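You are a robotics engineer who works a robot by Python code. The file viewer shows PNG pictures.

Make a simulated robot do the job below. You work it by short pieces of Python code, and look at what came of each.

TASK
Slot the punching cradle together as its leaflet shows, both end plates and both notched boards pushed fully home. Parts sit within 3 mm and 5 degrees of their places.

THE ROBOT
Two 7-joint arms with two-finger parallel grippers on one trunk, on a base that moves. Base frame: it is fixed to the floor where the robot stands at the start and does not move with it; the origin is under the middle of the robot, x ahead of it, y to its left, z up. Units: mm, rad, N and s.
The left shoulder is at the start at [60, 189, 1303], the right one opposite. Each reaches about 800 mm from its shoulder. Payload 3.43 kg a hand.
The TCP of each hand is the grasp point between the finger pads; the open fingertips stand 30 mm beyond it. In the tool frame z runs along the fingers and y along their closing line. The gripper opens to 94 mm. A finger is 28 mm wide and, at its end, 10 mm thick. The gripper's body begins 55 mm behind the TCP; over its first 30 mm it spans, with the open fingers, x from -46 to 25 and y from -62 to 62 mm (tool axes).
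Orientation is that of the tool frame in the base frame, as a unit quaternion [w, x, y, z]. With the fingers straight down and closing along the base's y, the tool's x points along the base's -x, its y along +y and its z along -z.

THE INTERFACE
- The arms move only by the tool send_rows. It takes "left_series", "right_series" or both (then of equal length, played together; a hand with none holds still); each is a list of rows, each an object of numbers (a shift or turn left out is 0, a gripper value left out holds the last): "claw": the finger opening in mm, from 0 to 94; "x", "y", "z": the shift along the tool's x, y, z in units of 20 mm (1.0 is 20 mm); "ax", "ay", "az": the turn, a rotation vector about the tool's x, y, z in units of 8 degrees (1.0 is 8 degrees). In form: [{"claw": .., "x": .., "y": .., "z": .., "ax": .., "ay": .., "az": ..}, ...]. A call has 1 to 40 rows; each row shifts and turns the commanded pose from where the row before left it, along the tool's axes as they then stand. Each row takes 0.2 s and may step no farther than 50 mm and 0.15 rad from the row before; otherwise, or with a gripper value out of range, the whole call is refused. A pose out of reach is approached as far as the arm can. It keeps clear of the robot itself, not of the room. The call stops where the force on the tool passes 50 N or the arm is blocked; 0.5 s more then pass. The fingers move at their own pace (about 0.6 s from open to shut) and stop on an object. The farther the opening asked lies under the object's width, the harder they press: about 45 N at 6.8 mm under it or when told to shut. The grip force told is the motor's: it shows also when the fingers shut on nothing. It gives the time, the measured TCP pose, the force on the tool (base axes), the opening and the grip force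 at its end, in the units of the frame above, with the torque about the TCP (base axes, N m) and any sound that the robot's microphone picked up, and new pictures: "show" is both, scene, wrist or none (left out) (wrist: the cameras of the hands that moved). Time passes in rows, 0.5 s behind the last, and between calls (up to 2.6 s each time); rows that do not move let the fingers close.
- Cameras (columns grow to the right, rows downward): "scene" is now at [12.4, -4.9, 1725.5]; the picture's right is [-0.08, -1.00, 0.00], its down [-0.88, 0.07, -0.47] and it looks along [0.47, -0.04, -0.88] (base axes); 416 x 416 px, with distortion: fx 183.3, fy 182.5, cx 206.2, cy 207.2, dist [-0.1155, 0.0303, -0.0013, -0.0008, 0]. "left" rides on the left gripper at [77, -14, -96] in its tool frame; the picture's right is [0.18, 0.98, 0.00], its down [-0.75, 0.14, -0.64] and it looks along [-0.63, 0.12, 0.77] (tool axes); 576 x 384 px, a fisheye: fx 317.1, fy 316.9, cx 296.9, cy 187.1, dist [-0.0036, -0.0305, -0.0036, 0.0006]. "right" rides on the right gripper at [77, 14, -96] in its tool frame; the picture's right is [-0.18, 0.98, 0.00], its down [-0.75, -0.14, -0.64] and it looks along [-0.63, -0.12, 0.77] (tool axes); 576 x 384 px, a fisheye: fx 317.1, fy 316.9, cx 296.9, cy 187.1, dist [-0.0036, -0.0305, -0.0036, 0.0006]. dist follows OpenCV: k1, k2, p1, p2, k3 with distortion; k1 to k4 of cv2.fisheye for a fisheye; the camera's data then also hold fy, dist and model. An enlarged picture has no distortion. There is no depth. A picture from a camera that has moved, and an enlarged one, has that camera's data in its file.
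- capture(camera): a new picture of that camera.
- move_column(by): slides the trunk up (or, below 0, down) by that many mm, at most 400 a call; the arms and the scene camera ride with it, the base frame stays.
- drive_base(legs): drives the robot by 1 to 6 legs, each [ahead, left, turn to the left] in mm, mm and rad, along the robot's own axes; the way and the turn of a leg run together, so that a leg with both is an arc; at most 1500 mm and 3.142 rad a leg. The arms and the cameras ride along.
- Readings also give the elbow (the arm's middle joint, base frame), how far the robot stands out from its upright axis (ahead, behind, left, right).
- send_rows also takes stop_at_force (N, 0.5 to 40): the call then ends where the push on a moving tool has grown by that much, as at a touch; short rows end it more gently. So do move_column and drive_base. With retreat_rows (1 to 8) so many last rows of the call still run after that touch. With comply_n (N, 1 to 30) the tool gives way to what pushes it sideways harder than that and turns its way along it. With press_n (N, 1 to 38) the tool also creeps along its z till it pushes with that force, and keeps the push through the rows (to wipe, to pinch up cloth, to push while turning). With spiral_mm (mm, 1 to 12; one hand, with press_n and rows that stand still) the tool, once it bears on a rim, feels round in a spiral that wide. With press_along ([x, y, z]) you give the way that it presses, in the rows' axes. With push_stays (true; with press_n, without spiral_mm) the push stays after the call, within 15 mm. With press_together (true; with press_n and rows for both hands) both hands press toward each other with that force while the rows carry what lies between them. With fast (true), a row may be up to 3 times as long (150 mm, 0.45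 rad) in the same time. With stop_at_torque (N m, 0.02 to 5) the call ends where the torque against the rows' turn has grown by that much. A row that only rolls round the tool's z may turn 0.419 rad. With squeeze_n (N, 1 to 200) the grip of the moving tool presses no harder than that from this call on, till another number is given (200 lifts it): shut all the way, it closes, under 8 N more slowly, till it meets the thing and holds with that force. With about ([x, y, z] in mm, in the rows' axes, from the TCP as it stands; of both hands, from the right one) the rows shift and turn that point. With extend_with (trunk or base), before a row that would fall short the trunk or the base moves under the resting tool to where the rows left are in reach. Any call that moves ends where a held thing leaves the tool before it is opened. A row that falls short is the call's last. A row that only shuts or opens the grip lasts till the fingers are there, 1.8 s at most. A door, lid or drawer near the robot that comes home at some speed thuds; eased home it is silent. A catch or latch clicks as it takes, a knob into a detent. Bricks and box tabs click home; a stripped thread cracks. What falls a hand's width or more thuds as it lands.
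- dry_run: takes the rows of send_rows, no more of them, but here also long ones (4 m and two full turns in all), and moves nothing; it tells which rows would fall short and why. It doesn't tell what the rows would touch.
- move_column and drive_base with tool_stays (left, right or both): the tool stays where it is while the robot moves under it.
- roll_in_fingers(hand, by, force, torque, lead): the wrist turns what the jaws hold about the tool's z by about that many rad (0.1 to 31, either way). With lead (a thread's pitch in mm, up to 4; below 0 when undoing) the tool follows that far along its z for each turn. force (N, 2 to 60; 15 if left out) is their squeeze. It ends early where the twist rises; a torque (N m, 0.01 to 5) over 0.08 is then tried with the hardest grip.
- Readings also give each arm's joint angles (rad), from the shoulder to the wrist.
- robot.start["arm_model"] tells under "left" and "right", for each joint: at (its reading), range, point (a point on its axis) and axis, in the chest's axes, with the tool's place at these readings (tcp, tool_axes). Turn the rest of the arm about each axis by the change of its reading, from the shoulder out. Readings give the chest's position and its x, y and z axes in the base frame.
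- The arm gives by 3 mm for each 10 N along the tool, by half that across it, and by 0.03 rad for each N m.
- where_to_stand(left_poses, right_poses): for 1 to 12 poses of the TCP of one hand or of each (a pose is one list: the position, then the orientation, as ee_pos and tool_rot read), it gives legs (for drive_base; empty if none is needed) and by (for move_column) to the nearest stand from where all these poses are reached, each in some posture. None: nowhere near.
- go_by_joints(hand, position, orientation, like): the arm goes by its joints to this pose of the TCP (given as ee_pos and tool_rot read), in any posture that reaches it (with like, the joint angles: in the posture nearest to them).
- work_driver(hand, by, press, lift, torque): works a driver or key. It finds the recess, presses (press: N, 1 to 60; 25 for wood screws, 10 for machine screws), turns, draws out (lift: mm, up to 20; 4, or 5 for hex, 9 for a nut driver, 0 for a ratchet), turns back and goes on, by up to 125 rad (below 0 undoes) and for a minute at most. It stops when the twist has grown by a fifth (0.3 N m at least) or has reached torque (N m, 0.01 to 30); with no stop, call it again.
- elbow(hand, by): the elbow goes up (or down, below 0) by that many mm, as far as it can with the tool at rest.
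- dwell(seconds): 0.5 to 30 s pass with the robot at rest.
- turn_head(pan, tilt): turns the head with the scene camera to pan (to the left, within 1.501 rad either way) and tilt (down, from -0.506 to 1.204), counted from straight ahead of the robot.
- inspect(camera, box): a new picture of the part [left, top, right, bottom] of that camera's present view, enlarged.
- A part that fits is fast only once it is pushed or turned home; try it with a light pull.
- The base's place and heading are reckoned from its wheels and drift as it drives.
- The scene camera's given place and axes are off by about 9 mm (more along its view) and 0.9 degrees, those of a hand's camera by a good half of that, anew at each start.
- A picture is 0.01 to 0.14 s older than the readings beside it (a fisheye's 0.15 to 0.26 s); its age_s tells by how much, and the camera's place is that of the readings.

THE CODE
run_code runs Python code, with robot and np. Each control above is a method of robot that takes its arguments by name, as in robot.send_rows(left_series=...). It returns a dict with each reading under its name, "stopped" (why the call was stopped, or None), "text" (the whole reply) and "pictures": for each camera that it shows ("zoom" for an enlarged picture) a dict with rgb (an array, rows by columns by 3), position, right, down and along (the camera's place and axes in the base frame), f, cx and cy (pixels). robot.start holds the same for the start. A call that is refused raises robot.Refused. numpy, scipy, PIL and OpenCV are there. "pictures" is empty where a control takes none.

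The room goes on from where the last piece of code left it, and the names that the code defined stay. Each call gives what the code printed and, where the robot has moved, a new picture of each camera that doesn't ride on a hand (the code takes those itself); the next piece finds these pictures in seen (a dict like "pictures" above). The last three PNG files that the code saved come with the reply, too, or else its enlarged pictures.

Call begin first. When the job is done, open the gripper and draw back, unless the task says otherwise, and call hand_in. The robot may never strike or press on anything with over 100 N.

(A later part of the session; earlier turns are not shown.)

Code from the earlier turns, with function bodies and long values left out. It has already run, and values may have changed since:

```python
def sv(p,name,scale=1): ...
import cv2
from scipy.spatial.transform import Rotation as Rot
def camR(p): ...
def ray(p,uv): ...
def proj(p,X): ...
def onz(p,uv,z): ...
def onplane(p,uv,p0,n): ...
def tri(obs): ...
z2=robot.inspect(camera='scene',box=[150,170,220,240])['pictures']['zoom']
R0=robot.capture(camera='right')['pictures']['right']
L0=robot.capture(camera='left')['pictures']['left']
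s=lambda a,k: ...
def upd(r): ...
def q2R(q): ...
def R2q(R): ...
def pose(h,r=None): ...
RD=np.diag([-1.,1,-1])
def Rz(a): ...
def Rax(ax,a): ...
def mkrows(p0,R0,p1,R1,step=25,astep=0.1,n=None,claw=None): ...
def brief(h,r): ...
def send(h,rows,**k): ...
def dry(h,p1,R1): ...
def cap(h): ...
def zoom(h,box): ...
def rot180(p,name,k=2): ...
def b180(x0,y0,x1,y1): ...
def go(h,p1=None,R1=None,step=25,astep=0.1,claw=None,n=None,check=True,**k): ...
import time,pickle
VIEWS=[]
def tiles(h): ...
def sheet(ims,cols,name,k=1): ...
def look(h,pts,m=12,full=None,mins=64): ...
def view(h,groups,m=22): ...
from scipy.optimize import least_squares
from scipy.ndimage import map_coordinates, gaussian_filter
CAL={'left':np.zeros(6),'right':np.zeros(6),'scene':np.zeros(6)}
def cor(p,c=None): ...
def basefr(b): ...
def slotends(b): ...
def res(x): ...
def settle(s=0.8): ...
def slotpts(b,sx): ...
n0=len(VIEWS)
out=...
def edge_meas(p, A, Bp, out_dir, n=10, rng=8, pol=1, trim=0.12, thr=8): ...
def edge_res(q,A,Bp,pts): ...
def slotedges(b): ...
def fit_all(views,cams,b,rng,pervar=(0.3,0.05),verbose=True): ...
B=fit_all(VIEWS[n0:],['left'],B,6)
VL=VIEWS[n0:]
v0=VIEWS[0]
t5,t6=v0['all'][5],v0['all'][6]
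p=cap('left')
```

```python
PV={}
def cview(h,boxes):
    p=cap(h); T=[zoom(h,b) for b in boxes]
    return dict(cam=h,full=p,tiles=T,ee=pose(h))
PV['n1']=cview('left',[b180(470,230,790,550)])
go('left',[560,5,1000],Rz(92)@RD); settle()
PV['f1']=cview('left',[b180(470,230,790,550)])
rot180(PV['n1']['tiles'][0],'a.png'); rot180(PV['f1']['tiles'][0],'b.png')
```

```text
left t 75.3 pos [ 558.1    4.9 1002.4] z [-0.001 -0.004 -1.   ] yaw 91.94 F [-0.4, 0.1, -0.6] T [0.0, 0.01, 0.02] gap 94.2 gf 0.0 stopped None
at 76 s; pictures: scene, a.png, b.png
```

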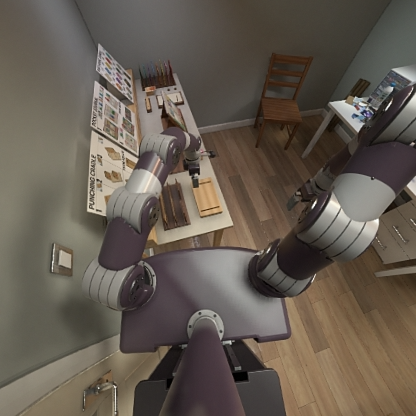

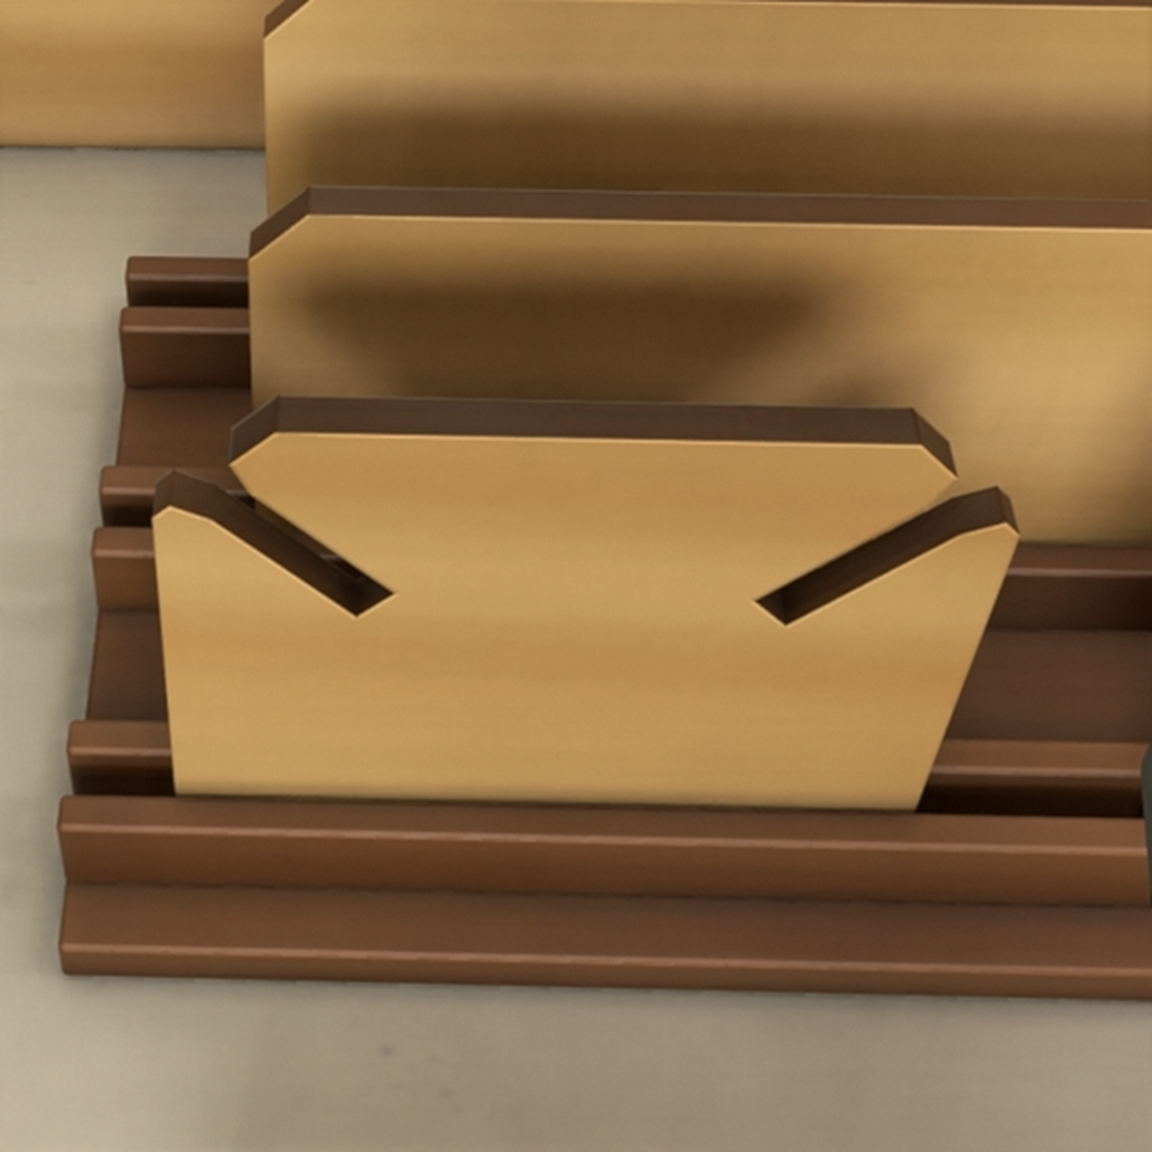

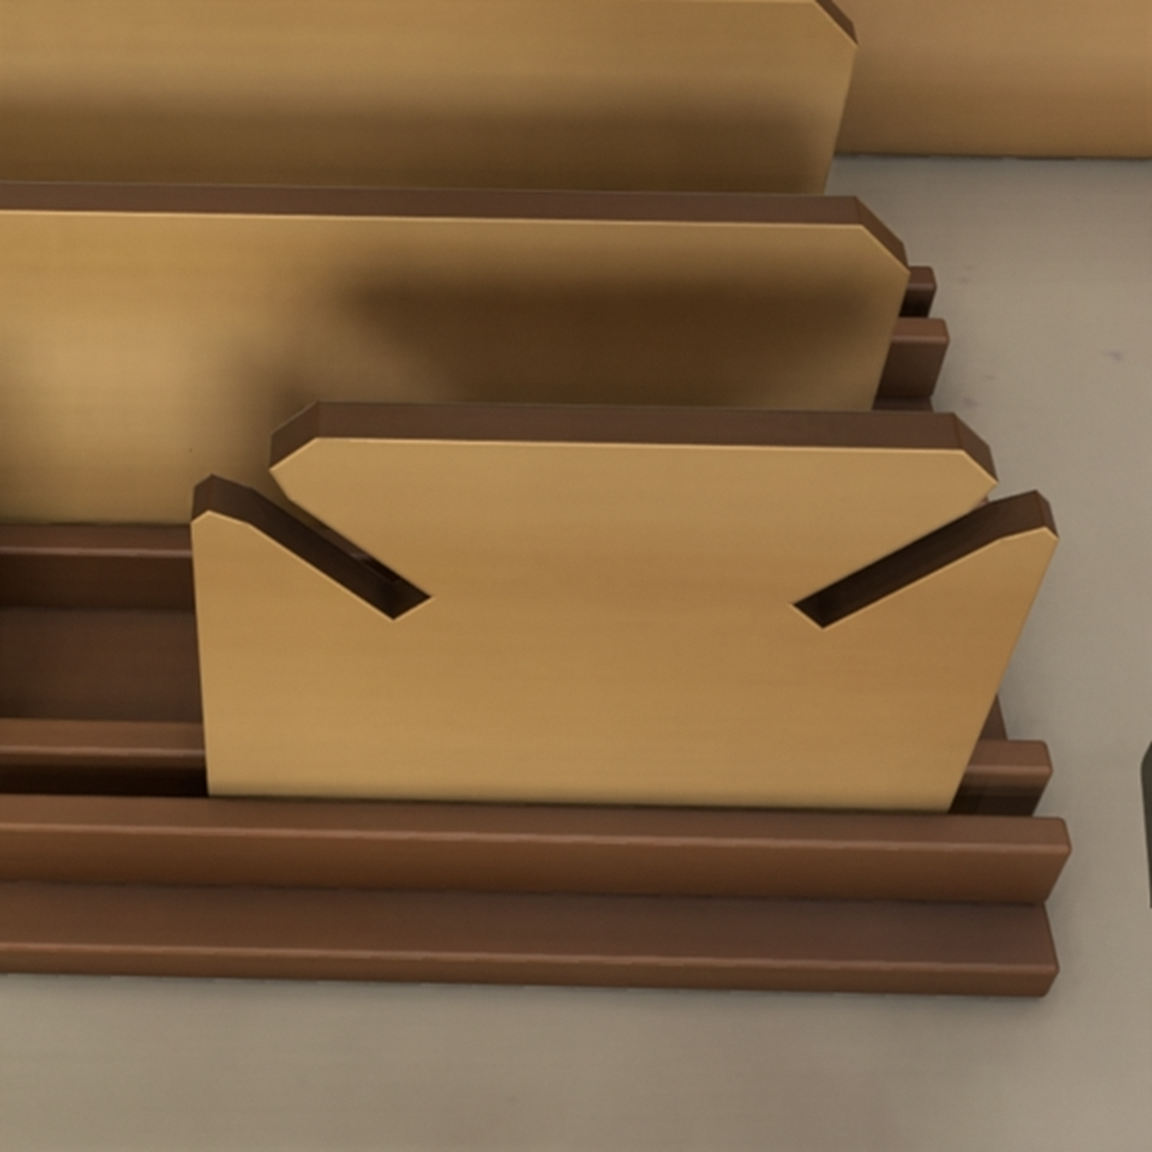

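```python
go('left',[490,50,1000],Rz(35)@RD); settle()
PV['f2']=cview('left',[b180(470,260,830,620)])
go('left',[480,40,1000],Rz(140)@RD); settle()
PV['n2']=cview('left',[b180(470,260,830,620)])
rot180(PV['n2']['tiles'][0],'a.png'); rot180(PV['f2']['tiles'][0],'b.png')
```

```text
left t 78.5 pos [492.4  49.9 999.5] z [-0.003  0.001 -1.   ] yaw 35.17 F [0.5, -0.1, -0.1] T [-0.04, 0.01, 0.0] gap 94.2 gf 0.1 stopped None
left t 83.4 pos [479.1  40.6 999.5] z [ 0.003  0.001 -1.   ] yaw 140.01 F [-0.1, -0.3, 0.3] T [-0.01, 0.02, 0.01] gap 94.2 gf 0.1 stopped None
at 84 s; pictures: scene, a.png, b.png
```

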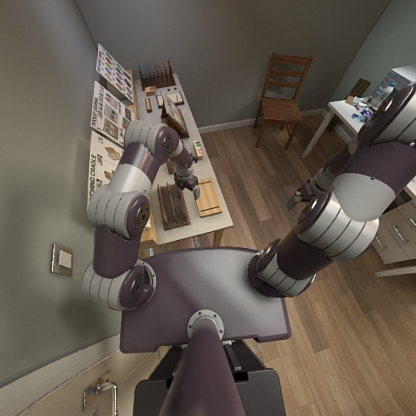

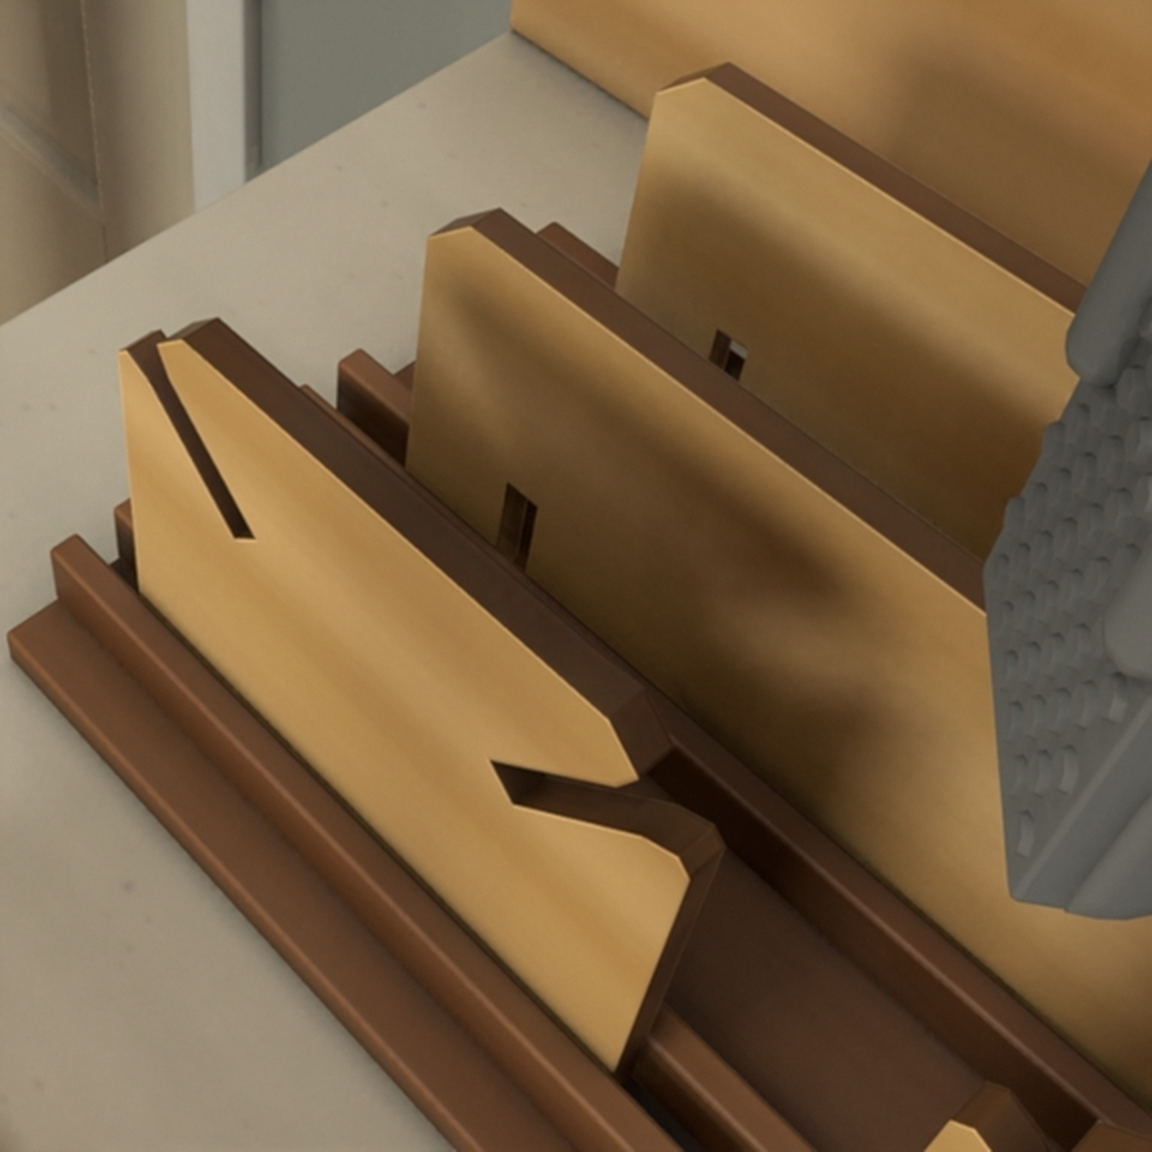

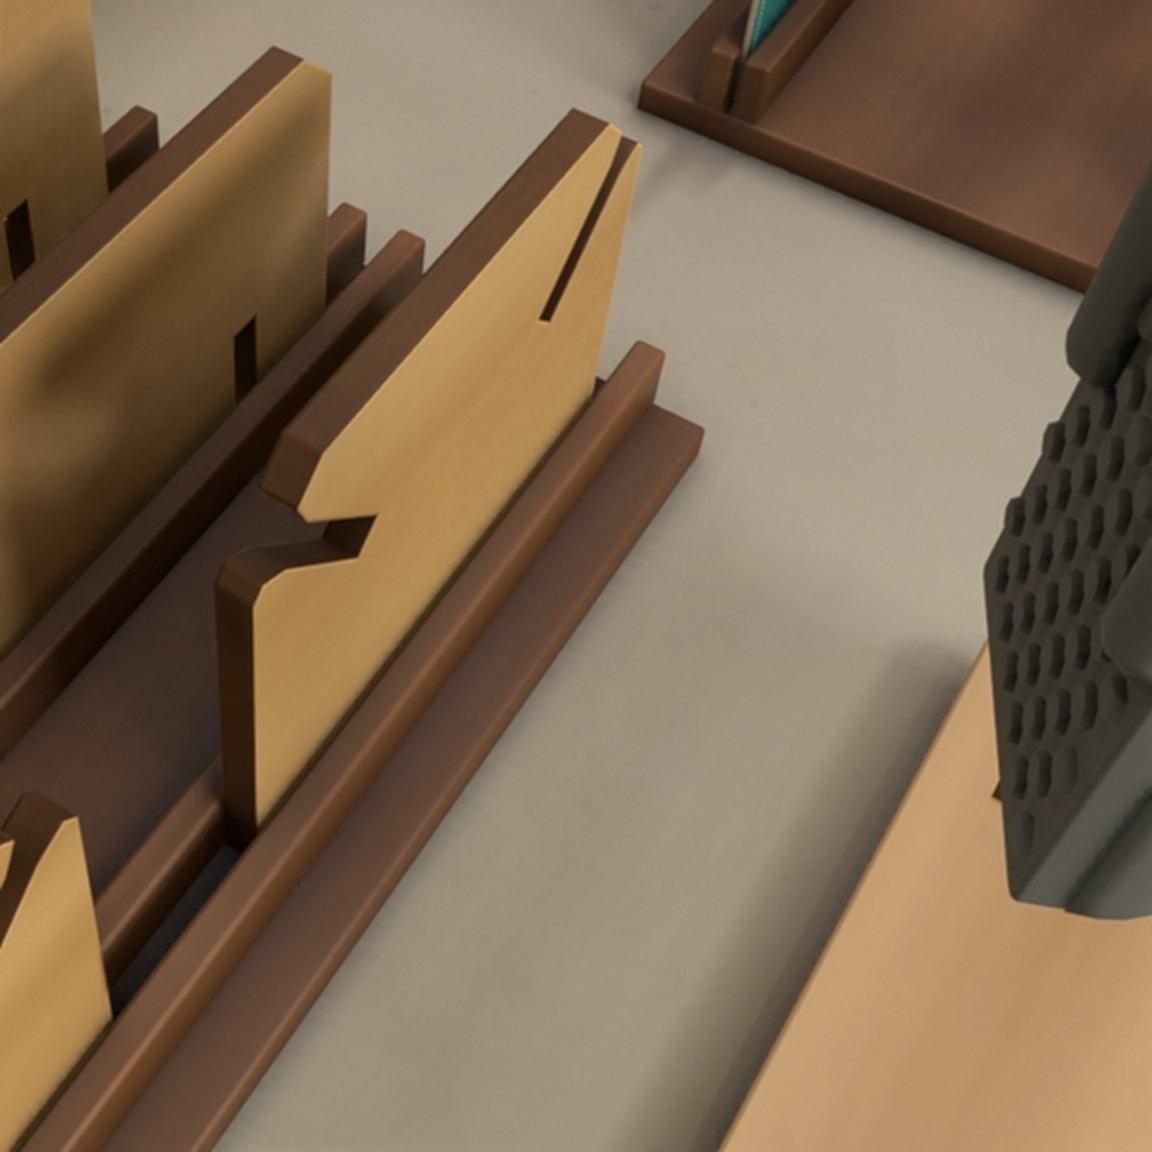

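```python
def d2(uv): return 575-((np.array(uv,float)+0.5)/2-0.5)
def T(k,i=0): return cor(PV[k]['tiles'][i])
def tr(*a): return tri([(T(k),d2(uv)) for k,uv in a])
P={}
P['n_topL']=tr(('n1',(275,433)),('n2',(181,340)))
P['n_topR']=tr(('n1',(921,445)),('n2',(608,720)))
P['n_sLi']=tr(('n1',(395,594)),('n2',(254,539)))
P['n_sLo']=tr(('n1',(357,616)),('n2',(234,538)))
P['n_sRi']=tr(('n1',(754,601)),('n2',(491,761)))
P['n_sRo']=tr(('n1',(787,625)),('n2',(513,804)))
P['n_cR']=tr(('n1',(1019,534)),('n2',(689,880)))
P['n_cL']=tr(('n1',(153,518)),('n2',(120,352)))
P['f_topL']=tr(('f1',(318,437)),('f2',(322,455)))
P['f_topR']=tr(('f1',(962,450)),('f2',(611,125)))
P['f_sLi']=tr(('f1',(432,597)),('f2',(377,516)))
P['f_sLo']=tr(('f1',(394,620)),('f2',(359,557)))
P['f_sRi']=tr(('f1',(791,604)),('f2',(540,320)))
P['f_cL']=tr(('f1',(192,523)),('f2',(253,606)))
P['f_cR']=tr(('f1',(1058,538)),('f2',(642,146)))
P['b1_n']=tr(('n1',(309,214)),('n2',(471,226)))
P['b1_nc']=tr(('n1',(249,262)),('n2',(428,238)))
P['b1_f']=tr(('f1',(862,225)),('f2',(303,61)))
P['b1_fc']=tr(('f1',(909,270)),('f2',(331,73)))
P['b2_nc']=tr(('n1',(264,40)),('n2',(656,93)))
P['rack_n']=tr(('n1',(60,946)),('n2',(9,636)))
P['rack_f']=tr(('f1',(1058,968)),('f2',(703,431)))
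P['rack_fb']=tr(('f1',(1044,995)),('f2',(699,455)))
P['rail_f']=tr(('f1',(1070,849)),('f2',(663,353)))
P['rail_n']=tr(('n1',(59,826)),('n2',(52,551)))
o,RB=basefr(B)
for k,(X,e) in P.items(): print(k,X,e,'base-frame',RB.T@(X-o))
```

```text
n_topL [400.1    68.064 912.081] [0.3, 0.3] base-frame [-105.504  138.16    69.183]
n_topR [471.752  82.98  911.153] [0.44, 0.44] base-frame [-32.32  138.939  68.256]
n_sLi [414.292  70.716 884.352] [0.38, 0.38] base-frame [-91.067 138.018  41.454]
n_sLo [409.737  70.055 879.654] [0.4, 0.4] base-frame [-95.664 138.25   36.757]
n_sRi [457.669  80.366 882.942] [0.53, 0.53] base-frame [-46.642 139.098  40.044]
n_sRo [462.35   80.981 878.831] [0.5, 0.5] base-frame [-41.931 138.796  35.933]
n_cR [486.404  86.045 896.063] [0.63, 0.63] base-frame [-17.352 139.113  53.165]
n_cL [385.55   65.561 897.048] [0.23, 0.23] base-frame [-120.263  138.519   54.15 ]
f_topL [534.874  92.191 914.815] [0.1, 0.1] base-frame [ 31.392 135.77   71.917]
f_topR [604.818 105.471 915.206] [0.15, 0.15] base-frame [102.584 135.274  72.309]
f_sLi [548.526  94.618 887.764] [0.23, 0.23] base-frame [ 45.255 135.511  44.866]
f_sLo [544.21   93.533 883.58 ] [0.3, 0.3] base-frame [ 40.812 135.281  40.682]
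f_sRi [590.9   102.475 888.38 ] [0.24, 0.24] base-frame [ 88.349 135.027  45.483]
f_cL [520.646  89.148 900.603] [0.39, 0.39] base-frame [ 16.843 135.536  57.706]
f_cR [618.939 108.421 900.756] [0.21, 0.21] base-frame [117.009 135.438  57.858]
b1_n [392.542 118.51  901.827] [0.14, 0.14] base-frame [-103.164  189.115   58.929]
b1_nc [384.512 117.031 893.278] [0.11, 0.11] base-frame [-111.329  189.218   50.381]
b1_f [593.086 153.915 904.932] [0.18, 0.18] base-frame [100.441 185.073  62.034]
b1_fc [600.536 155.054 897.704] [0.19, 0.19] base-frame [107.971 184.749  54.806]
b2_nc [374.548 166.924 893.213] [0.0, 0.0] base-frame [-111.456  240.095   50.316]
rack_n [373.518  46.012 825.64 ] [0.8, 0.8] base-frame [-135.849  121.665  -17.258]
rack_f [637.053  95.392 830.884] [0.01, 0.01] base-frame [132.261 119.152 -12.013]
rack_fb [636.823  94.709 824.722] [0.08, 0.08] base-frame [131.904 118.526 -18.176]
rail_f [635.127 105.637 844.688] [0.23, 0.23] base-frame [132.353 129.577   1.791]
rail_n [371.486  56.301 840.204] [0.58, 0.58] base-frame [-135.852  132.153   -2.694]
at 84 s; pictures: none, as the robot has not moved
```

```python
for i in range(3):
    r=settle(1.5); z=zoom('left',b180(470,260,830,620))
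    a=np.float32(z['rgb'].mean(2)); b=np.float32(PV['n2']['tiles'][0]['rgb'].mean(2))
    print(r['left_ee_pos'],r['left_tool_rot'],z['position'],z['along'],cv2.phaseCorrelate(a[:,:450],b[:,:450])[0],r['chest position'],r['robot x, y, heading'],r['left_joint angles'])
print(PV['n2']['tiles'][0]['position'],PV['n2']['tiles'][0]['along'])
# nominal mount from data
for v in VL+list(PV.values()):
    p,R=v['ee']; t=v['tiles'][0]
    print(R.T@(t['position']-p), R.T@t['along'], t['age_s'])
```

```text
[479.3, 40.5, 999.5] [-0.001, 0.939, -0.344, 0.002] [ 547.2    2.3 1097. ] [-0.556  0.318 -0.767] (0.00385634673384061, -0.0018359979256956649) [2.1, -1.1, 1301.3] [-2.0, 3.9, 0.0] [-0.337, 0.904, 0.281, 1.47, -0.002, 0.483, 2.779]
[479.3, 40.5, 999.5] [-0.001, 0.939, -0.344, 0.002] [ 547.2    2.3 1097. ] [-0.556  0.318 -0.767] (-0.007942172579589624, -0.03121357935293645) [2.1, -1.1, 1301.3] [-2.0, 3.9, 0.0] [-0.337, 0.904, 0.281, 1.47, -0.002, 0.482, 2.779]
[479.3, 40.5, 999.5] [-0.001, 0.939, -0.344, 0.002] [ 547.2    2.3 1097. ] [-0.556  0.318 -0.767] (-0.012037783128903357, -0.06549594899450994) [2.1, -1.1, 1301.3] [-2.0, 3.9, 0.0] [-0.337, 0.904, 0.281, 1.47, -0.002, 0.482, 2.779]
[ 547.2    2.3 1097. ] [-0.556  0.318 -0.767]
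[ 76.416 -15.614 -97.356] [-0.632  0.118  0.766] 0.155
[ 77.537 -14.452 -95.978] [-0.632  0.119  0.765] 0.171
[ 76.564 -13.313 -96.183] [-0.631  0.114  0.767] 0.163
[ 76.537 -12.889 -96.148] [-0.631  0.119  0.766] 0.176
[ 75.814 -13.875 -97.029] [-0.633  0.119  0.765] 0.167
[ 76.801 -14.671 -96.827] [-0.631  0.118  0.766] 0.161
[ 76.067 -15.027 -95.314] [-0.63   0.119  0.767] 0.156
[ 76.168 -13.744 -95.426] [-0.634  0.115  0.764] 0.169
[ 76.15  -13.414 -97.231] [-0.629  0.119  0.768] 0.167
[ 75.483 -14.656 -95.576] [-0.631  0.12   0.767] 0.155
[ 75.756 -13.312 -95.771] [-0.63   0.116  0.768] 0.172
[ 76.807 -15.021 -97.316] [-0.633  0.119  0.765] 0.164
at 89 s; pictures: scene, 170_zoom.png, 172_zoom.png, 174_zoom.png
```

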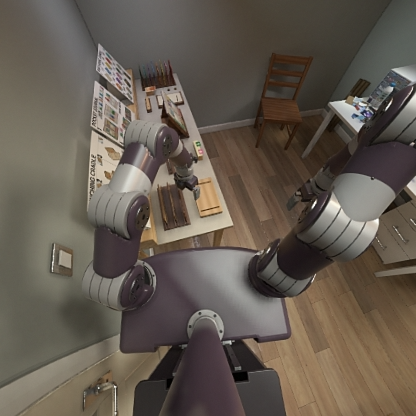

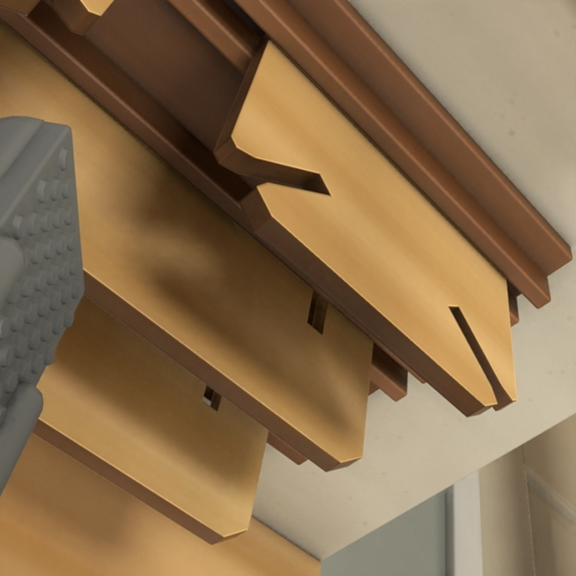

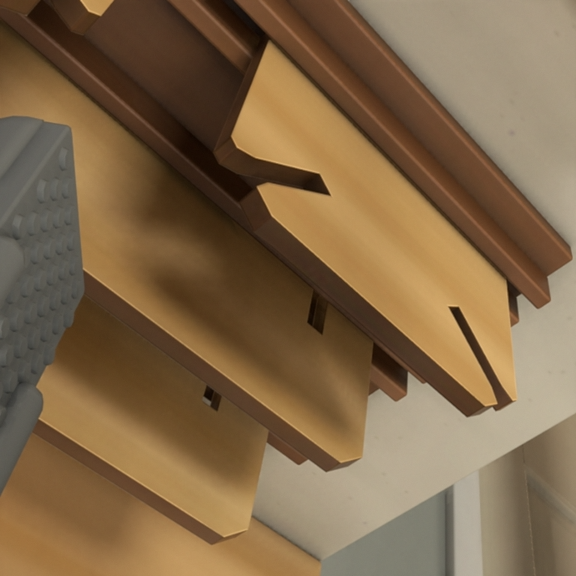

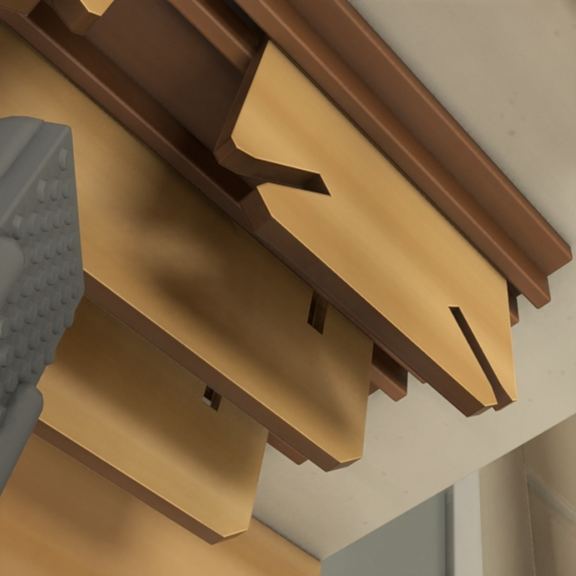

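```python
def cor(p,c=None):
    if p.get('corrected'): return p
    c=CAL[p['cam']] if c is None else c
    R=camR(p); q=dict(p); q['position']=np.array(p['position'])+R@c[:3]
    R2=R@Rot.from_rotvec(np.radians(c[3:6])).as_matrix()
    if len(c)>6:
        q['f']=p['f']*(1+c[6]/100)
        if 'fy' in p: q['fy']=p['fy']*(1+c[6]/100)
    q['right'],q['down'],q['along']=R2.T; q['corrected']=True; return q
def measure_slots(views,b,rng):
    M=[]
    for vi,v in enumerate(views):
        for t in v['tiles']:
            for ei,(a,bb,d,n) in enumerate(slotedges(b)):
                pts=edge_meas(t,a,bb,d,n,rng,trim=0.25 if n==4 else 0.06)
                if len(pts)>=2: M.append((vi,t,ei,pts))
    return M
M=measure_slots(VL,B,8)
def pnp(vi,b):
    E=slotedges(b)
    def f(x):
        return np.concatenate([edge_res(cor(t,CAL[t['cam']][:6]+x),E[ei][0],E[ei][1],pts) for v,t,ei,pts in M if v==vi])
    s=least_squares(f,np.zeros(6),loss='soft_l1',f_scale=0.4,x_scale=[1,1,1,.2,.2,.2]); return s.x,np.median(np.abs(s.fun)),np.median(np.abs(f(np.zeros(6))))
for vi in range(len(VL)): print(vi,*pnp(vi,B))
for nf in (6,7):
    def f(x):
        E=slotedges(x[:7]); return np.concatenate([edge_res(cor(t,x[7:]),E[ei][0],E[ei][1],pts) for v,t,ei,pts in M])
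    s=least_squares(f,np.r_[B,CAL['left'],0][:7+nf],loss='soft_l1',f_scale=0.4,x_scale='jac'); print(s.x,np.median(np.abs(s.fun)))
```

```text
0 [ 2.875 -4.734  0.361 -0.785 -0.421 -0.081] 0.11455357389083755 0.3956012541731305
1 [ 0.117  0.595 -0.018  0.108 -0.205 -0.005] 0.08943174416905847 2.8269741464093574
2 [ 0.252  0.228 -0.053  0.014 -0.026 -0.025] 0.10780245130455618 0.4124018743181397
3 [-1.354 -0.596  0.218 -0.089  0.008 -0.021] 0.04722645703833846 4.016627920371231
4 [ 0.953 -0.758  0.199 -0.056 -0.171 -0.021] 0.13916889572876157 0.3358230059800714
5 [ 0.166 -0.071  0.029 -0.03   0.021 -0.035] 0.1809237264127329 0.4273832397388402
6 [ 0.193  0.144 -0.197 -0.01  -0.01  -0.033] 0.15635243692424244 0.3514560867813923
7 [ 0.528 -1.31  -0.446  0.061 -0.054 -0.012] 0.13416245068382843 5.658674088514875
[529.872 -47.122 843.778  11.274  84.201  51.014   3.233   2.68   -7.403  13.288  -0.297   0.413  -0.135] 0.5584221082895271
[529.863 -47.123 843.774  11.272  84.205  51.014   3.234   2.661  -7.285  12.859  -0.276   0.415  -0.132   0.171] 0.5658217822134597
at 89 s; pictures: none, as the robot has not moved
```

```python
n1=len(VIEWS)
go('left',[520,-60,1020],Rz(92)@RD)
for d in [(0,0,0),(15,0,0),(0,0,0),(0,-15,0),(0,0,0),(0,0,20),(0,0,0)]:
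    go('left',np.array([520,-75,1030])+d,Rz(92)@RD); settle(1.0)
    v=view('left',[slotpts(B,1),slotpts(B,-1)])
VT=VIEWS[n1:]
M=measure_slots(VT,B,10)
def shift(vi,b):
    E=slotedges(b)
    def f(x):
        return np.concatenate([edge_res(cor(t),E[ei][0]+x,E[ei][1]+x,pts) for v,t,ei,pts in M if v==vi])
    s=least_squares(f,np.zeros(3),loss='soft_l1',f_scale=0.4); return s.x,np.median(np.abs(s.fun))
for vi,v in enumerate(VT):
    t=v['tiles'][0]; p,R=v['ee']
    print(vi,*shift(vi,B),t['position'],t['along'],R.T@(t['position']-p),v['r']['chest position'])
```

```text
left t 91.0 pos [ 521.3  -59.2 1020.8] z [-0.007 -0.004 -1.   ] yaw 91.78 F [0.9, -0.6, 0.1] T [0.01, 0.03, 0.0] gap 94.2 gf 0.2 stopped None
left t 91.7 pos [ 517.8  -76.7 1029.9] z [ 0.001  0.004 -1.   ] yaw 92.43 F [0.5, 0.0, -0.2] T [0.0, 0.02, -0.01] gap 94.2 gf 0.1 stopped None
left t 93.4 pos [ 534.5  -74.6 1030.2] z [ 0.002 -0.007 -1.   ] yaw 91.94 F [-0.2, -0.2, 0.7] T [0.0, -0.01, -0.02] gap 94.2 gf 0.0 stopped None
left t 95.0 pos [ 519.5  -74.7 1028.8] z [ 0.004  0.004 -1.   ] yaw 91.95 F [0.5, 1.0, 0.0] T [0.02, 0.06, 0.01] gap 94.2 gf 0.0 stopped None
left t 96.8 pos [ 519.2  -88.1 1031.4] z [-0.004 -0.001 -1.   ] yaw 91.94 F [-0.7, 0.3, -0.1] T [-0.01, 0.01, -0.03] gap 94.2 gf 0.1 stopped None
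left t 98.5 pos [ 519.6  -76.  1029.2] z [-0.003  0.008 -1.   ] yaw 91.78 F [-0.1, 0.3, 0.9] T [0.01, 0.01, 0.01] gap 94.2 gf 0.0 stopped None
left t 100.2 pos [ 519.7  -73.5 1050.3] z [ 0.002 -0.007 -1.   ] yaw 92.43 F [0.0, 0.4, -0.4] T [-0.04, -0.01, -0.04] gap 94.2 gf 0.1 stopped None
left t 101.9 pos [ 519.7  -76.7 1030.7] z [ 0.001 -0.004 -1.   ] yaw 92.27 F [0.2, -0.4, 0.1] T [-0.02, -0.01, 0.02] gap 94.2 gf 0.0 stopped None
0 [-0.599 -0.916  0.993] 0.0724452991407116 [ 535.8 -152.8 1126.4] [-0.143  0.628 -0.765] [ 77.211 -13.166 -97.806] [0.5, -2.1, 1302.2]
1 [ 0.254 -1.286 -0.188] 0.06269445536636722 [ 551.6 -151.4 1126.8] [-0.139  0.624 -0.769] [ 78.02  -14.609 -96.13 ] [0.6, -2.2, 1302.2]
2 [-0.386 -0.064  0.679] 0.05996786617484221 [ 536.6 -151.8 1125.8] [-0.139  0.631 -0.763] [ 74.942 -13.33  -97.283] [1.7, -2.1, 1303.4]
3 [0.08  0.325 0.108] 0.06280849228796423 [ 536.1 -163.7 1127.3] [-0.14   0.625 -0.768] [ 76.729 -13.905 -95.642] [1.6, -2.1, 1303.4]
4 [-0.679 -0.544  1.239] 0.06548573606364735 [ 536.3 -152.9 1125.8] [-0.141  0.633 -0.761] [ 76.859 -14.129 -97.197] [1.6, -2.0, 1303.4]
5 [-0.378 -0.711 -1.049] 0.1298729235675674 [ 536.8 -149.9 1145.6] [-0.14   0.622 -0.77 ] [ 77.311 -13.892 -94.752] [1.6, -2.1, 1303.4]
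6 [-0.65  -0.818  0.66 ] 0.0743986670375344 [ 536.3 -152.3 1127.6] [-0.14   0.623 -0.77 ] [ 76.611 -13.723 -96.556] [1.6, -2.1, 1303.4]
at 103 s; pictures: scene, 213_zoom.png, 218_zoom.png, 219_zoom.png
```

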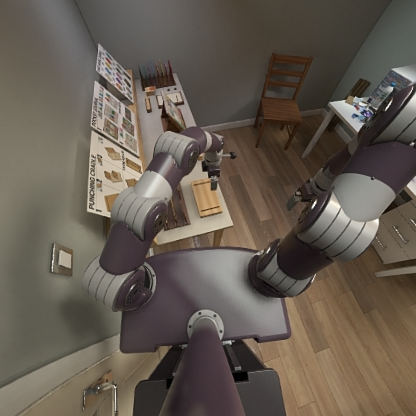

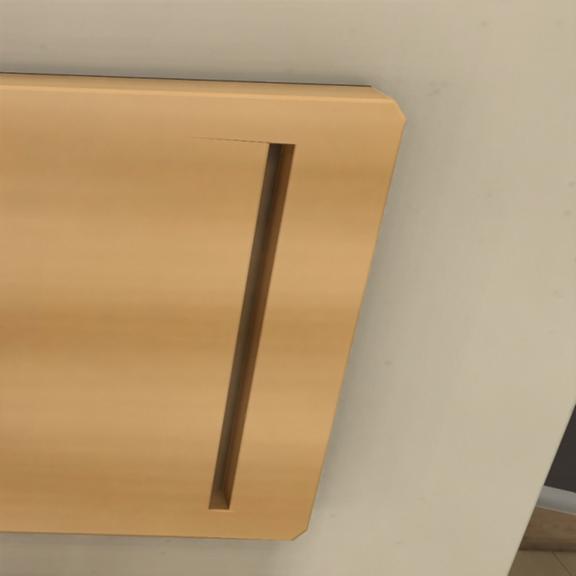

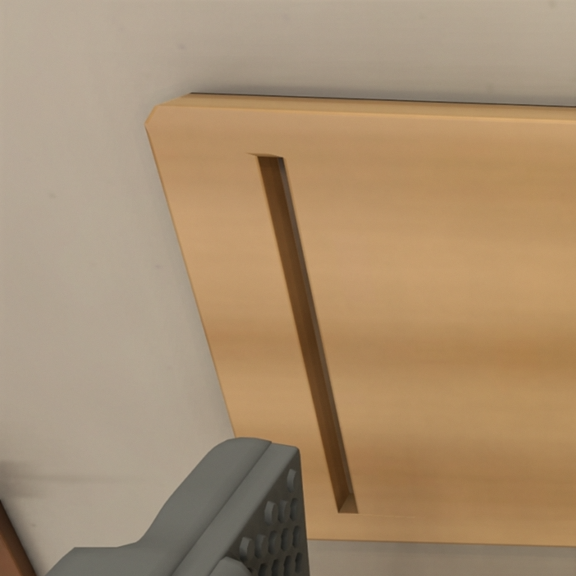

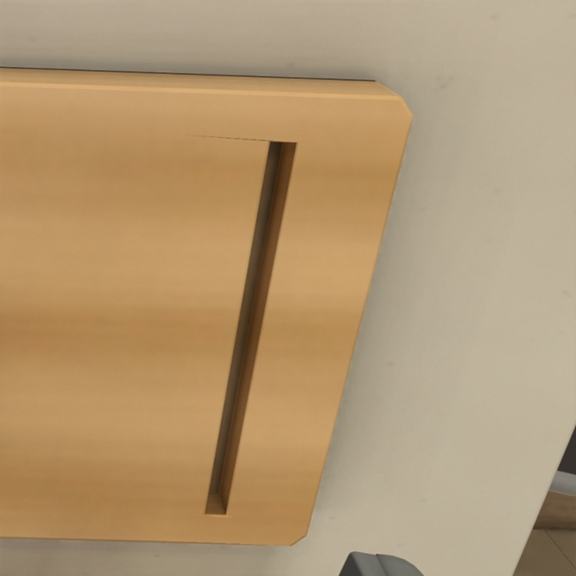

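```python
n2=len(VIEWS)
t0=VT[-1]['tiles']; full=VT[-1]['full']
def relview():
    v=dict(cam='left',tiles=[look('left',g,22,full) for g in (slotpts(B,1),slotpts(B,-1))],ee=pose('left'))
    v['rep']=(v['tiles'][0]['position'].copy(),v['tiles'][0]['along'].copy())
    for t in v['tiles']:
        for k in('position','right','down','along'): t[k]=t0[0][k]
    return v
VR=[relview()]
for rows in [[dict(x=1)],[dict(x=-1)],[dict(y=1)],[dict(y=-1)],[dict(z=-1)],[dict(z=1)],[dict(x=.02)],[dict(x=.02)],[dict(y=.02)],[dict(y=.02)],[dict(x=-.04,y=-.04)]]:
    upd(robot.send_rows(left_series=rows)); settle(0.8)
    if abs(sum(rows[0].values()))<1 or sum(rows[0].values())*(-1 if 'z' in rows[0] else 1)<0: VR.append(relview())
M=measure_slots(VR,B,12)
for vi,v in enumerate(VR): print(vi,*shift(vi,B),v['rep'],v['ee'][0])
```

```text
0 [-0.652 -0.818  0.658] 0.07057213584478134 (array([ 536.3, -152.3, 1127.6]), array([-0.14 ,  0.623, -0.77 ])) [ 519.7  -76.7 1030.7]
1 [ 0.141 -1.947  1.027] 0.06885796833414479 (array([ 535.2, -151.4, 1126.2]), array([-0.139,  0.623, -0.77 ])) [ 519.7  -75.  1029.7]
2 [-1.022 -2.374  0.34 ] 0.061060904141707464 (array([ 536.4, -150.2, 1126.6]), array([-0.14 ,  0.622, -0.77 ])) [ 520.2  -73.3 1031.3]
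3 [-2.587 -1.47   1.423] 0.05713487552725248 (array([ 538.6, -151.1, 1126.6]), array([-0.14 ,  0.624, -0.769])) [ 522.   -75.6 1029.1]
4 [-2.528 -1.481  1.335] 0.07868853186530496 (array([ 538.7, -151.1, 1126.6]), array([-0.14 ,  0.624, -0.769])) [ 522.   -75.6 1029.1]
5 [-1.627 -0.532  1.354] 0.06585854353053433 (array([ 537.1, -151.8, 1126.7]), array([-0.141,  0.623, -0.77 ])) [ 521.1  -77.1 1028.8]
6 [-1.653 -0.539  1.355] 0.07281208264670111 (array([ 537.1, -151.8, 1126.7]), array([-0.141,  0.623, -0.77 ])) [ 521.1  -77.  1028.8]
7 [-0.892 -0.584  1.345] 0.05935909745867614 (array([ 536.8, -152.4, 1126.8]), array([-0.141,  0.623, -0.769])) [ 520.8  -75.5 1029.1]
8 [-1.285 -1.118  0.748] 0.06903851539079138 (array([ 536.8, -151.5, 1126.2]), array([-0.141,  0.622, -0.77 ])) [ 520.4  -76.4 1029.7]
at 118 s; pictures: scene, 256_zoom.png, 259_zoom.png, 260_zoom.png
```

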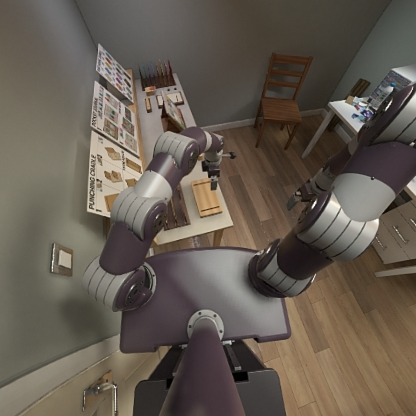

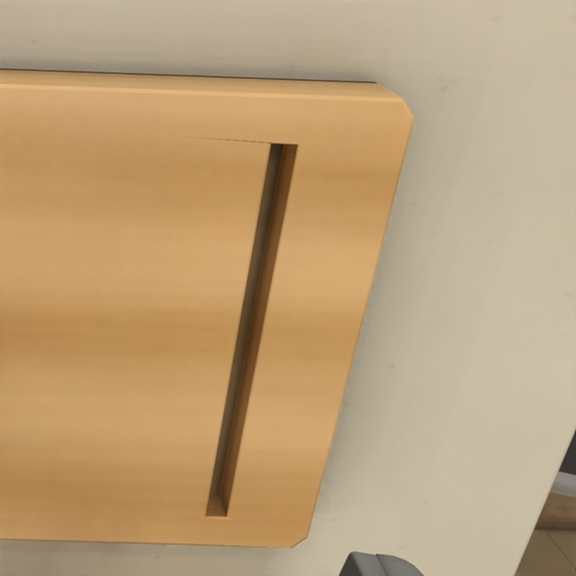

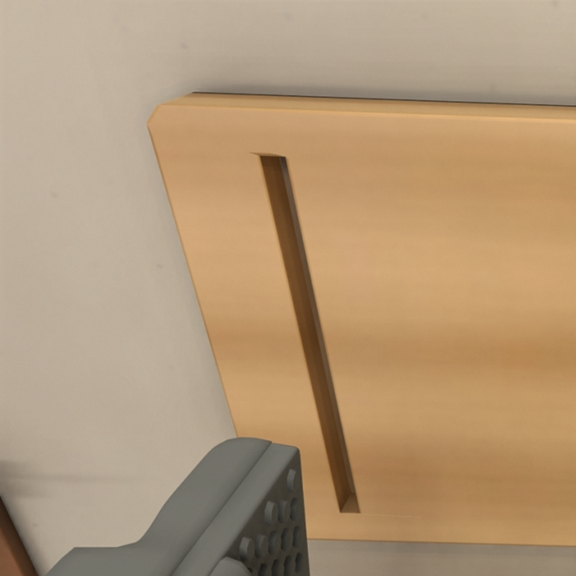

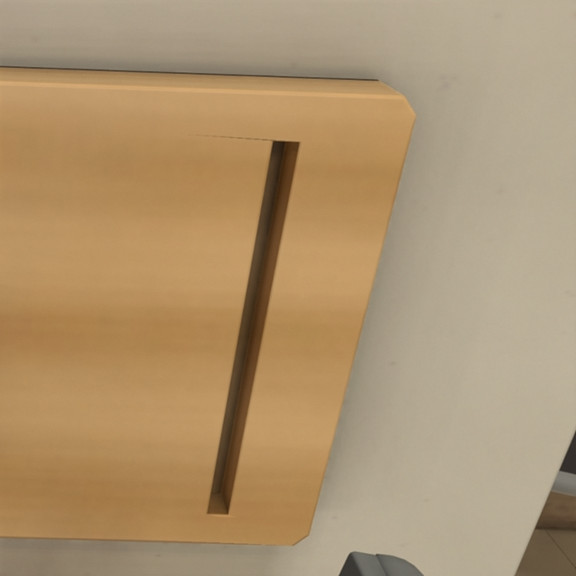

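```python
def fit_all(views,cams,b,rng,pervar=(0.45,0.06),fixb=False,verbose=True):
    M=measure_slots(views,b,rng); nc=len(cams); nv=len(views); pv=np.repeat(pervar,3)
    def f(x,split=False):
        E=slotedges(x[:7]); o=[]; cache={}
        for vi,t,ei,pts in M:
            if id(t) not in cache:
                c=(x[7+6*cams.index(t['cam']):][:6] if t['cam'] in cams else CAL[t['cam']])+x[7+6*nc+6*vi:][:6]*pv*views[vi].get('k',1)
                cache[id(t)]=cor(t,c)
            o.append(edge_res(cache[id(t)],E[ei][0],E[ei][1],pts)/0.4)
        o=np.concatenate(o)
        if split: return o
        o=np.sign(o)*np.sqrt(2*(np.sqrt(1+o*o)-1))
        return np.concatenate([o,x[7+6*nc:]]+[x[7+6*i:][:6]/np.array([4,4,7,.5,.5,.5]) for i in range(nc)])
    x0=np.concatenate([b]+[CAL[c] for c in cams]+[np.zeros(6*nv)])
    s=least_squares(f,x0,x_scale='jac',max_nfev=25)
    for i,c in enumerate(cams): CAL[c]=s.x[7+6*i:][:6].copy()
    sd=np.sqrt(np.diag(np.linalg.inv(s.jac.T@s.jac)))
    if verbose:
        print('base',s.x[:7],'sd',sd[:7]); print({c:CAL[c] for c in cams},'sd',sd[7:7+6*nc],'med px',np.median(np.abs(f(s.x,True)))*0.4)
        print('per-view rms',np.sqrt(((s.x[7+6*nc:].reshape(-1,6)*pv)**2).mean(0)))
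    return s.x[:7]
for v in VIEWS[:6]: v['k']=2.5
t0_=time.time()
B=fit_all(VIEWS,['left'],B,10); print(time.time()-t0_)
```

```text
base [529.965 -47.363 842.955  11.046  84.268  51.108   3.281] sd [0.206 0.146 0.736 0.095 0.438 0.266 0.018]
{'left': array([ 4.345, -7.48 , 13.854, -0.2  ,  0.048, -0.048])} sd [0.258 0.494 1.286 0.024 0.066 0.074] med px 0.08696771421931525
per-view rms [0.383 0.37  0.457 0.037 0.079 0.131]
31.473286390304565
at 118 s; pictures: none, as the robot has not moved
```

```python
# nominal mount averaged from data
def mount(views):
    Ps=[];Rs=[]
    for v in views:
        p,R=v['ee']; t=v['tiles'][0]; Ps.append(R.T@(t['position']-p)); Rs.append(R.T@camR(t))
    return np.mean(Ps,0),Rot.from_matrix(np.array(Rs)).mean().as_matrix()
pm,Rm=mount(VIEWS+list(PV.values())); print(pm,Rm.T)
MOUNT={'left':(pm,Rm)}
def intool(p):
    q=dict(p); pm,Rm=MOUNT[p['cam']]; q['position']=pm; q['right'],q['down'],q['along']=Rm.T; q.pop('corrected',None); return cor(q)
FV=[]
for g in (94,50,12):
    send('left',[dict(claw=g)]); r=settle(0.8); gap=r['left_finger_gap']
    full=cap('left'); ft=intool(full)
    for sgn in(-1,1):
        uv=proj(ft,[[0,sgn*gap/2,25]])[0]
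        z=zoom('left',[uv[0]-45,uv[1]-45,uv[0]+45,uv[1]+45]); FV.append((gap,sgn,z))
ims=[]
for gap,sgn,z in FV:
    im=np.ascontiguousarray(z['rgb']).copy(); q=intool(z)
    for x in(-14,-7,0,7,14):
        u=proj(q,[[x,sgn*gap/2,30]])[0]; cv2.circle(im,(int(u[0]),int(u[1])),2,(255,0,0),-1)
    ims.append(im)
sheet([ims[i] for i in(0,2,4,1,3,5)],3,'a.png')
print([g for g,_,_ in FV])
```

```text
[ 76.554 -14.097 -96.549] [[ 0.184  0.983  0.   ]
 [-0.754  0.141 -0.642]
 [-0.631  0.118  0.767]]
left t 118.2 pos [ 520.4  -76.3 1029.7] z [ 0.001 -0.004 -1.   ] yaw 92.27 F [-0.4, 0.9, 0.8] T [-0.02, -0.01, -0.03] gap 94.2 gf 0.0 stopped None
left t 119.9 pos [ 520.5  -76.3 1029.7] z [ 0.    -0.003 -1.   ] yaw 92.27 F [0.6, -0.8, 0.0] T [-0.03, 0.0, 0.0] gap 49.5 gf 0.1 stopped None
left t 121.3 pos [ 520.9  -76.3 1029.6] z [ 0.    -0.003 -1.   ] yaw 92.27 F [0.2, 0.0, -0.2] T [-0.01, 0.0, -0.02] gap 11.3 gf 0.0 stopped None
[94.2, 94.2, 49.5, 49.5, 11.3, 11.3]
at 122 s; pictures: scene, a.png
```

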